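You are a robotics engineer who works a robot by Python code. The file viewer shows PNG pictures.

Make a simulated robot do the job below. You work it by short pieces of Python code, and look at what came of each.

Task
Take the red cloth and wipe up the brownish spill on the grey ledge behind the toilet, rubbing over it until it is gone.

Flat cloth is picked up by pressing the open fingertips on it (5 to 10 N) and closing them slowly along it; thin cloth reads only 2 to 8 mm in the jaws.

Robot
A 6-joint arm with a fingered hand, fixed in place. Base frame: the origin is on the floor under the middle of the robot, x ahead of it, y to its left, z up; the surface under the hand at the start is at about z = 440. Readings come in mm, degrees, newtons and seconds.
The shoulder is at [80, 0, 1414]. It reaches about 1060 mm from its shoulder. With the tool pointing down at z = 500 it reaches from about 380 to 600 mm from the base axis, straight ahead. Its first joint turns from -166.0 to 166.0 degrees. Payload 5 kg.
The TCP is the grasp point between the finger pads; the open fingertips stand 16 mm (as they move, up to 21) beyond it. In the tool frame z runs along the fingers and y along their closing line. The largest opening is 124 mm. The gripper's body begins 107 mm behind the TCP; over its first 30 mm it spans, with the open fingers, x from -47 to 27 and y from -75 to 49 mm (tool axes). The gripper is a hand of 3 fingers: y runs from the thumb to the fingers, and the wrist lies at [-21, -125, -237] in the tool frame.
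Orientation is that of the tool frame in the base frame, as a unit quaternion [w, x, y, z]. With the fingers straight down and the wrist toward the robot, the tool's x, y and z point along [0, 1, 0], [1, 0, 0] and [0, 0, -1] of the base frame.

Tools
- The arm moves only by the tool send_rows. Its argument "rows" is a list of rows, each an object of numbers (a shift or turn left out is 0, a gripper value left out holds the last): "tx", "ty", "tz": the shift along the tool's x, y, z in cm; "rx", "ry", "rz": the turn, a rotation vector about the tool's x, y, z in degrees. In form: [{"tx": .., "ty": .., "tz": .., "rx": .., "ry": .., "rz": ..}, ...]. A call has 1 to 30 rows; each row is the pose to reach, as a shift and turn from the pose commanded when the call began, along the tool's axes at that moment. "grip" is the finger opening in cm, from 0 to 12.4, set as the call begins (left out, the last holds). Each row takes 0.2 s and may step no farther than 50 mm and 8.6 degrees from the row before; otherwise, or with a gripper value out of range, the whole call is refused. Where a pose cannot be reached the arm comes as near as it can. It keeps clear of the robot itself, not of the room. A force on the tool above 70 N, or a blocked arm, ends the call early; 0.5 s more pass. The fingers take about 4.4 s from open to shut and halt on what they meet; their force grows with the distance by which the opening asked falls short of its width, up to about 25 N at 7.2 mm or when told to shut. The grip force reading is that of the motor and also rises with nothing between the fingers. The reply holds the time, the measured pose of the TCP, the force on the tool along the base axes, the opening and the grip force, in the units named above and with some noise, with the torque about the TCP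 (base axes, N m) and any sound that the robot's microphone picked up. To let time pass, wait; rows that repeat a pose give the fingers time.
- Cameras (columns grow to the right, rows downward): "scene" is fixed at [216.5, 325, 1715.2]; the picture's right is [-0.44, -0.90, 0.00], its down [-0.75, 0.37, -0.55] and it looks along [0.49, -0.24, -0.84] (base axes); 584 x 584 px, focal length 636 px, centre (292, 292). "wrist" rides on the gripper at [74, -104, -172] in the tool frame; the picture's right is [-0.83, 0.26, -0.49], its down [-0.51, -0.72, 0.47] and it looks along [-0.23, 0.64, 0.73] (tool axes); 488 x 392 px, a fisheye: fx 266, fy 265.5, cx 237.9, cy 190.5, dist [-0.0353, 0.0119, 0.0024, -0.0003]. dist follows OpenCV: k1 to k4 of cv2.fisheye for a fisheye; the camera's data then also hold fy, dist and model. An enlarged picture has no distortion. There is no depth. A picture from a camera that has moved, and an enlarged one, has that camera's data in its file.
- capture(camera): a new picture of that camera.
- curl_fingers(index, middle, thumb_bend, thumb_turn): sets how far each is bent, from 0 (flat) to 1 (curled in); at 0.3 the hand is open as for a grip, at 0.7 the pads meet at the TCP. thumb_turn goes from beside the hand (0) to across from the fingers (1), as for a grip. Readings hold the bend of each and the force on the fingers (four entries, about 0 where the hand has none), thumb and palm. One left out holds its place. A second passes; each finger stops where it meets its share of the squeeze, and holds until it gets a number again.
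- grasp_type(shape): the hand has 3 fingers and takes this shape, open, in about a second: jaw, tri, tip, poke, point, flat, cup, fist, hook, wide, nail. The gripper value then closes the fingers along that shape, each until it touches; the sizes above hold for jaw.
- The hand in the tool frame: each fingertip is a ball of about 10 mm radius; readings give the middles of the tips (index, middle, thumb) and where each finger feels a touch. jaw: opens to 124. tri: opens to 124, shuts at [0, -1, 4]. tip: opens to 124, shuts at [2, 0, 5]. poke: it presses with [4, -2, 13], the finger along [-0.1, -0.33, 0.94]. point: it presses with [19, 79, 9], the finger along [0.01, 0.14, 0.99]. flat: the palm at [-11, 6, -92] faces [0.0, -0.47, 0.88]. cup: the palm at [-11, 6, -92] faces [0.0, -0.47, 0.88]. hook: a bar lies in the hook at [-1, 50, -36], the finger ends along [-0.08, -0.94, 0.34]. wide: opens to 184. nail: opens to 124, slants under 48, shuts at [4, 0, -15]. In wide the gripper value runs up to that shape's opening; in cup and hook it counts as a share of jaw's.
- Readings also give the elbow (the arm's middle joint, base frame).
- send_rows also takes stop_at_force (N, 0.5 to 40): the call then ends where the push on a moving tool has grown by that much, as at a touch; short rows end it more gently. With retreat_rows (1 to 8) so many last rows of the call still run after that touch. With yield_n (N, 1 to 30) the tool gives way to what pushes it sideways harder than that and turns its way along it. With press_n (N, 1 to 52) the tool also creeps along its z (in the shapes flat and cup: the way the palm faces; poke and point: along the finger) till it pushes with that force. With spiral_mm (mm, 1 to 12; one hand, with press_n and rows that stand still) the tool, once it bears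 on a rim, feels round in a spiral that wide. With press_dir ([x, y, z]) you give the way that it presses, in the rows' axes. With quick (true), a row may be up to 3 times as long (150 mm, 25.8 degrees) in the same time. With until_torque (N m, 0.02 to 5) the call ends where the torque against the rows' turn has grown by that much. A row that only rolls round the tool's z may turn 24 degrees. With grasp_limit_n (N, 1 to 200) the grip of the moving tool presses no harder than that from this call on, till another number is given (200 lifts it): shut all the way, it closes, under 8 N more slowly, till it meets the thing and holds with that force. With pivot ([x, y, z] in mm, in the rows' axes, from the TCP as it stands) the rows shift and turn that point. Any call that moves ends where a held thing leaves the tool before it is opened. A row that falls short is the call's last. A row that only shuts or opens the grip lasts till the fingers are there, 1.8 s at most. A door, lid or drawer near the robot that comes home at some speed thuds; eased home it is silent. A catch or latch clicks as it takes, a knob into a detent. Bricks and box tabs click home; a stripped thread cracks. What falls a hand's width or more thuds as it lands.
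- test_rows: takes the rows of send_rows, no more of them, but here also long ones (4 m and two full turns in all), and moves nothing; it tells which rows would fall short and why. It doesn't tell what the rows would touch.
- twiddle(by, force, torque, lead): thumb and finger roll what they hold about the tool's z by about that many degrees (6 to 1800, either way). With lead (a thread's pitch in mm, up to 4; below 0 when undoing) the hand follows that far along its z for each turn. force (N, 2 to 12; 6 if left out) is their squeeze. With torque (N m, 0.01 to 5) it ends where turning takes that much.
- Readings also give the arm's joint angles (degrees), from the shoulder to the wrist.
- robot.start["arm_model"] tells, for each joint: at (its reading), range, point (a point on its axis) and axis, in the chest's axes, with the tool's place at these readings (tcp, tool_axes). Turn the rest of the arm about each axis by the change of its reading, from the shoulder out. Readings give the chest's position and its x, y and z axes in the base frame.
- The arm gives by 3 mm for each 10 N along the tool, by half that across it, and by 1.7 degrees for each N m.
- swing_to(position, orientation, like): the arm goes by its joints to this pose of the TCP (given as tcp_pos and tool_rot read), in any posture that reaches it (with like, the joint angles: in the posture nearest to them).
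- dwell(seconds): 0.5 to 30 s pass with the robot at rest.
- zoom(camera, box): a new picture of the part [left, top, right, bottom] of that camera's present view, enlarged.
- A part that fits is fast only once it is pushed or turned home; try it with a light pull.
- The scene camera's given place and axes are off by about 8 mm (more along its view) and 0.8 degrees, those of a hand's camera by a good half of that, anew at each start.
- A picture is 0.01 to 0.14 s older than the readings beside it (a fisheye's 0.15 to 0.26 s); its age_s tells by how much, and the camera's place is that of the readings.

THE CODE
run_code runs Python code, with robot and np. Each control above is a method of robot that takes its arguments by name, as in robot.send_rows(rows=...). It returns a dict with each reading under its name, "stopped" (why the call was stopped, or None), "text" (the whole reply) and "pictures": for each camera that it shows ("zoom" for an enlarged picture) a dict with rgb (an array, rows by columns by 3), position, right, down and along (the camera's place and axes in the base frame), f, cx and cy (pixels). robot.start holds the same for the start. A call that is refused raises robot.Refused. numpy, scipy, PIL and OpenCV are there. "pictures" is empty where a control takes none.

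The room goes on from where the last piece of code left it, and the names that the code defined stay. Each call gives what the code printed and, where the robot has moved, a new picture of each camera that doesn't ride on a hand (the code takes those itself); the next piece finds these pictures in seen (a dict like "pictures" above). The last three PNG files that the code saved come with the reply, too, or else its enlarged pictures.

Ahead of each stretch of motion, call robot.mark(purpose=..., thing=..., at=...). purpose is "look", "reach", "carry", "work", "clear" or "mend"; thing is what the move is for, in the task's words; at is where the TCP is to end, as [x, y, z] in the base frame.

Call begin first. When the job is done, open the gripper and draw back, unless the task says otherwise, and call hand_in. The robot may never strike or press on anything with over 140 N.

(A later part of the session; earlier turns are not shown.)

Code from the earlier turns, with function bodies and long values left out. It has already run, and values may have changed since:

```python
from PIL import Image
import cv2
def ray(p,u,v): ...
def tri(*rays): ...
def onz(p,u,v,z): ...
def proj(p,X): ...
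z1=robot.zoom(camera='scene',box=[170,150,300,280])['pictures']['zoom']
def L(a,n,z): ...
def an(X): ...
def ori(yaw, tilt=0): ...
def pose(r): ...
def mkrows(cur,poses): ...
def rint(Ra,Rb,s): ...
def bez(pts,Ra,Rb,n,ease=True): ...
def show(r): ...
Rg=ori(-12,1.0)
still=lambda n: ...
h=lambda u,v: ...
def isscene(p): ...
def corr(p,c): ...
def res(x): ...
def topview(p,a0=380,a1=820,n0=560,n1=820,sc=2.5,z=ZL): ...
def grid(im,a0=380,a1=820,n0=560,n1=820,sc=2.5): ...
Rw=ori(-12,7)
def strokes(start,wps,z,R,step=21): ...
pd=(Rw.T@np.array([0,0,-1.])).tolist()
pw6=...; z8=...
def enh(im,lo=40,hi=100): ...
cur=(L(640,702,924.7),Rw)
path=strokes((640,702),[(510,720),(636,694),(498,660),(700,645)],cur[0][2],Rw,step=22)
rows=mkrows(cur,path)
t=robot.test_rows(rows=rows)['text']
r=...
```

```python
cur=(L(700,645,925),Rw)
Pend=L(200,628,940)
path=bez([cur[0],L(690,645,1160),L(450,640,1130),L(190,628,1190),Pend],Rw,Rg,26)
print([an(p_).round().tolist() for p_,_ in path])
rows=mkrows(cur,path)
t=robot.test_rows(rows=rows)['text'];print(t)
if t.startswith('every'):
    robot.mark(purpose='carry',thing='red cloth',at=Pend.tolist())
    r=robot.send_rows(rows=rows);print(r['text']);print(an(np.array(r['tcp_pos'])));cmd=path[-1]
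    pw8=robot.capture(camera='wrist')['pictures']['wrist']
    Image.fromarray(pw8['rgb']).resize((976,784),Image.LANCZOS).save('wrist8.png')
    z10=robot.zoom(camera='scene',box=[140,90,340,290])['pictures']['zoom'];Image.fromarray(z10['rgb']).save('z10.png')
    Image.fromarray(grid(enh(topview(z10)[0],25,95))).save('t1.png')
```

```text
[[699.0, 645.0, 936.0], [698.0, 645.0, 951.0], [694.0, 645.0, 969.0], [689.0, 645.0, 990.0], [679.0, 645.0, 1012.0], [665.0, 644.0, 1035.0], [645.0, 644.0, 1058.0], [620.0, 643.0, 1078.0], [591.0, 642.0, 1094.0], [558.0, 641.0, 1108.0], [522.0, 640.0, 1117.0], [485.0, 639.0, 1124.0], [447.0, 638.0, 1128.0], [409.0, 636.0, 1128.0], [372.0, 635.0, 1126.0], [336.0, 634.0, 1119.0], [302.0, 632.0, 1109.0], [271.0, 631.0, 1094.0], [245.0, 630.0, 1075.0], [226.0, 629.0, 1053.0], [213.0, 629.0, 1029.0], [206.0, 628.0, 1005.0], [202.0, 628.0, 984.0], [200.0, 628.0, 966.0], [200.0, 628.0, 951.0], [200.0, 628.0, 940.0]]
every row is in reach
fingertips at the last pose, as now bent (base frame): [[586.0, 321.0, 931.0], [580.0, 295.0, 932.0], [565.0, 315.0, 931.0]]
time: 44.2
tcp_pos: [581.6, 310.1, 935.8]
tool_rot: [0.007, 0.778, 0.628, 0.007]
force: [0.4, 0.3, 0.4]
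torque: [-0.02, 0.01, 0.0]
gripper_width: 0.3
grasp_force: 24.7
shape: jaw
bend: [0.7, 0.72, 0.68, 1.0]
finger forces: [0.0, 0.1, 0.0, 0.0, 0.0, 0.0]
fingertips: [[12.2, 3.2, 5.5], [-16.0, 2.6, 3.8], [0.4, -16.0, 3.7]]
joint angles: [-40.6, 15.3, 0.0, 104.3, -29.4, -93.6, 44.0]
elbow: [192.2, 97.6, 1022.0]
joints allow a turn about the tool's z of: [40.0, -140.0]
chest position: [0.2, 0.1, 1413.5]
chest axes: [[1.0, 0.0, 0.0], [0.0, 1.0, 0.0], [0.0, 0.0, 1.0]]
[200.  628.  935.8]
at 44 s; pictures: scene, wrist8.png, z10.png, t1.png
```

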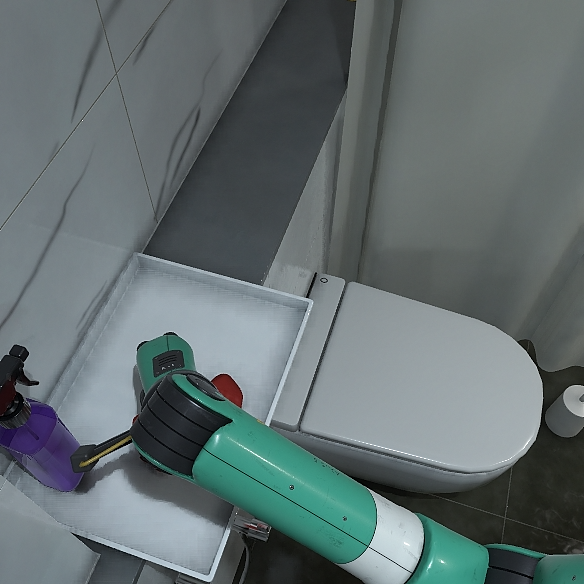

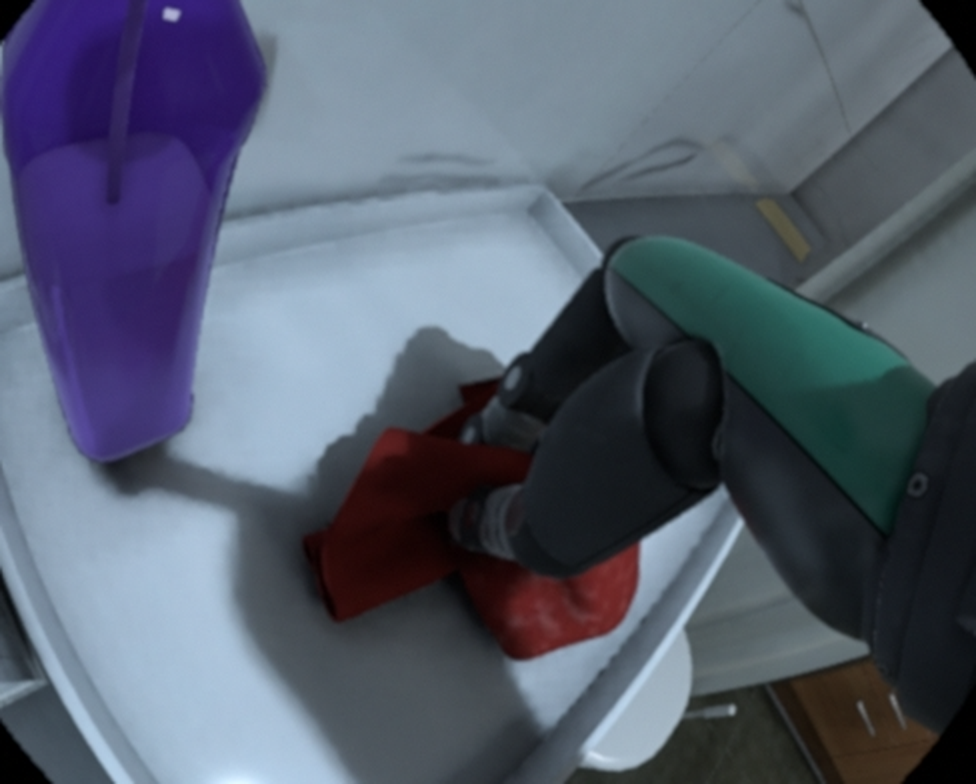

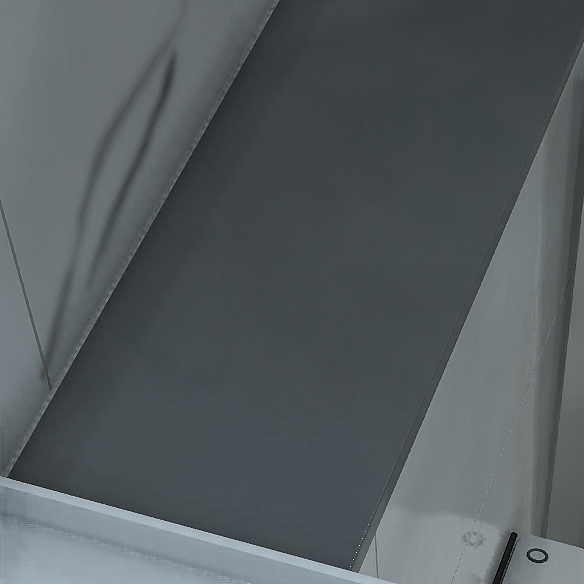

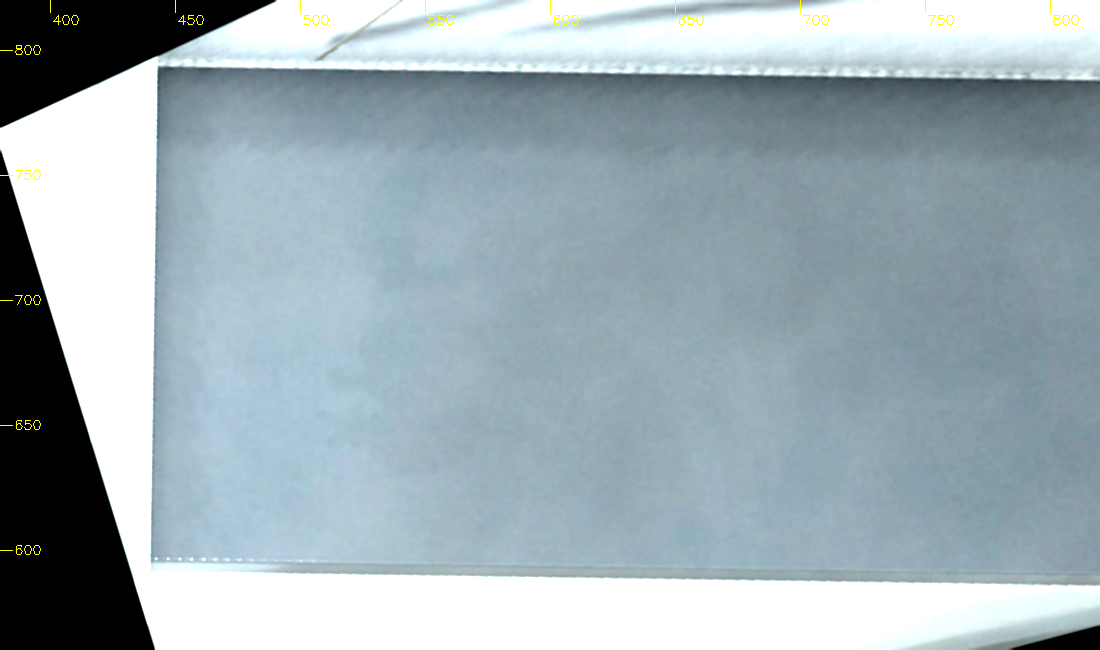

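```python
cur=(np.array(r['tcp_pos']),Rg)
Pout=L(300,540,1090)
robot.mark(purpose='clear',thing='red cloth',at=Pout.tolist())
r=robot.send_rows(rows=still(1),grip=6);show(r)
path=bez([cur[0],cur[0]+[0,0,140],Pout],Rg,Rg,12)
rows=mkrows(cur,path)
t=robot.test_rows(rows=rows)['text'];print(t)
if t.startswith('every') and r['gripper_width']>30:
    r=robot.send_rows(rows=rows,grip=12.4);print(r['text'])
pw9=robot.capture(camera='wrist')['pictures']['wrist']
Image.fromarray(pw9['rgb']).resize((976,784),Image.LANCZOS).save('wrist9.png')
```

```text
{'stopped': None, 'time': 45.3, 'tcp_pos': [581.7, 310.1, 936.0], 'tool_rot': [0.006, 0.778, 0.629, 0.007], 'force': [0.5, -0.1, 0.2], 'torque': [-0.03, 0.04, 0.01], 'gripper_width': 58.5, 'grasp_force': 0.0, 'finger forces': [0.0, 0.1, 0.0, 0.0, 0.0, 0.0], 'joint angles': [-40.5, 15.2, 0.0, 104.3, -29.4, -93.5, 44.0]} a,n,z [200.  628.1 936. ]
every row is in reach
fingertips at the last pose, as now bent (base frame): [[631.0, 178.0, 1086.0], [626.0, 154.0, 1086.0], [551.0, 187.0, 1085.0]]
time: 48.1
tcp_pos: [590.3, 178.7, 1091.2]
tool_rot: [0.008, 0.778, 0.628, 0.005]
force: [0.1, 0.2, 0.0]
torque: [0.01, 0.01, 0.01]
gripper_width: 118.7
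grasp_force: 0.0
shape: jaw
bend: [0.3, 0.3, 0.33, 0.97]
finger forces: [0.0, 0.0, 0.1, 0.0, 0.1, 0.1]
fingertips: [[8.8, 70.6, 3.9], [-16.2, 72.1, 5.6], [0.2, -72.2, 1.9]]
joint angles: [-26.1, 21.3, 0.0, 125.4, -24.6, -113.1, 21.6]
elbow: [246.7, 85.4, 1042.0]
joints allow a turn about the tool's z of: [10.0, -70.0]
chest position: [0.2, 0.2, 1413.5]
chest axes: [[1.0, 0.0, 0.0], [0.0, 1.0, -0.0001], [0.0, 0.0001, 1.0]]
at 48 s; pictures: scene, wrist9.png
```

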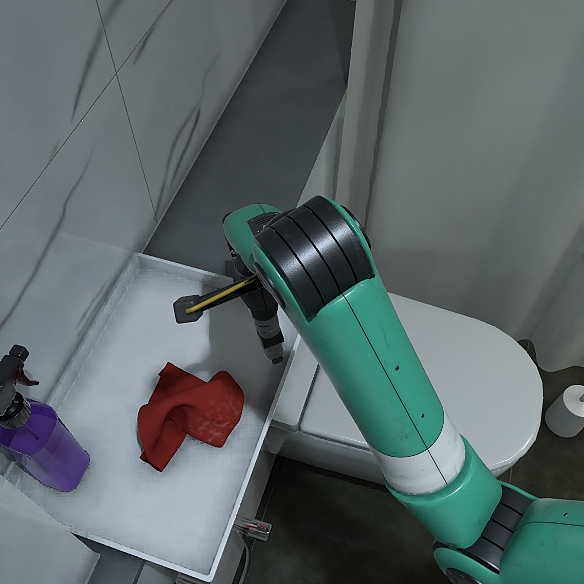

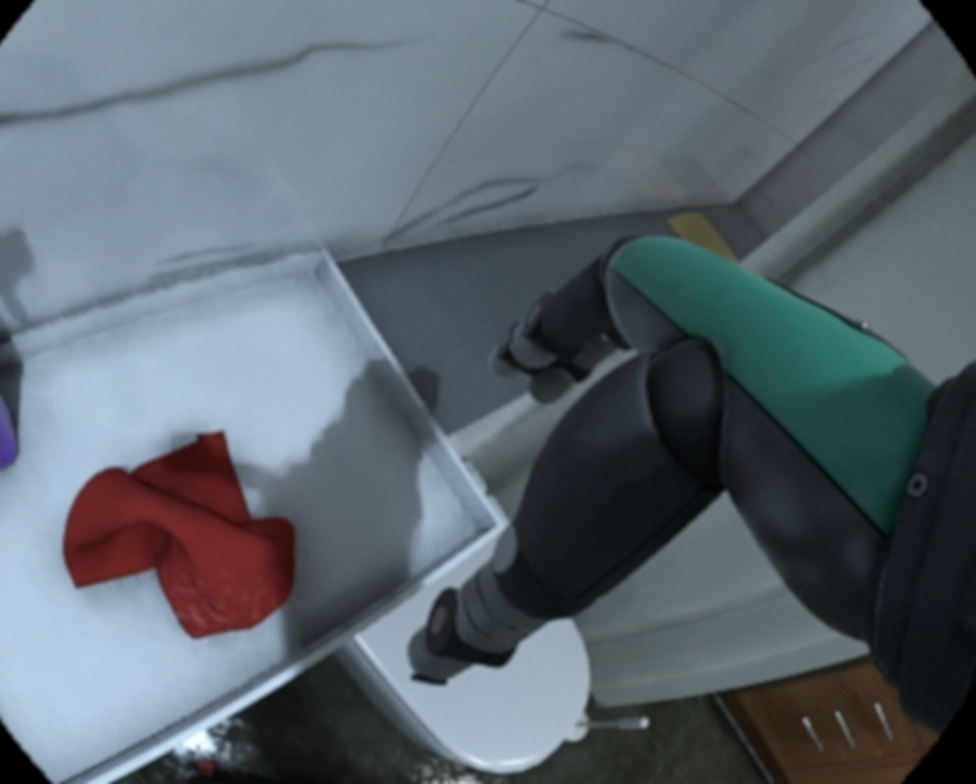

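Request:
hand_in()

```text
Handed in.
```

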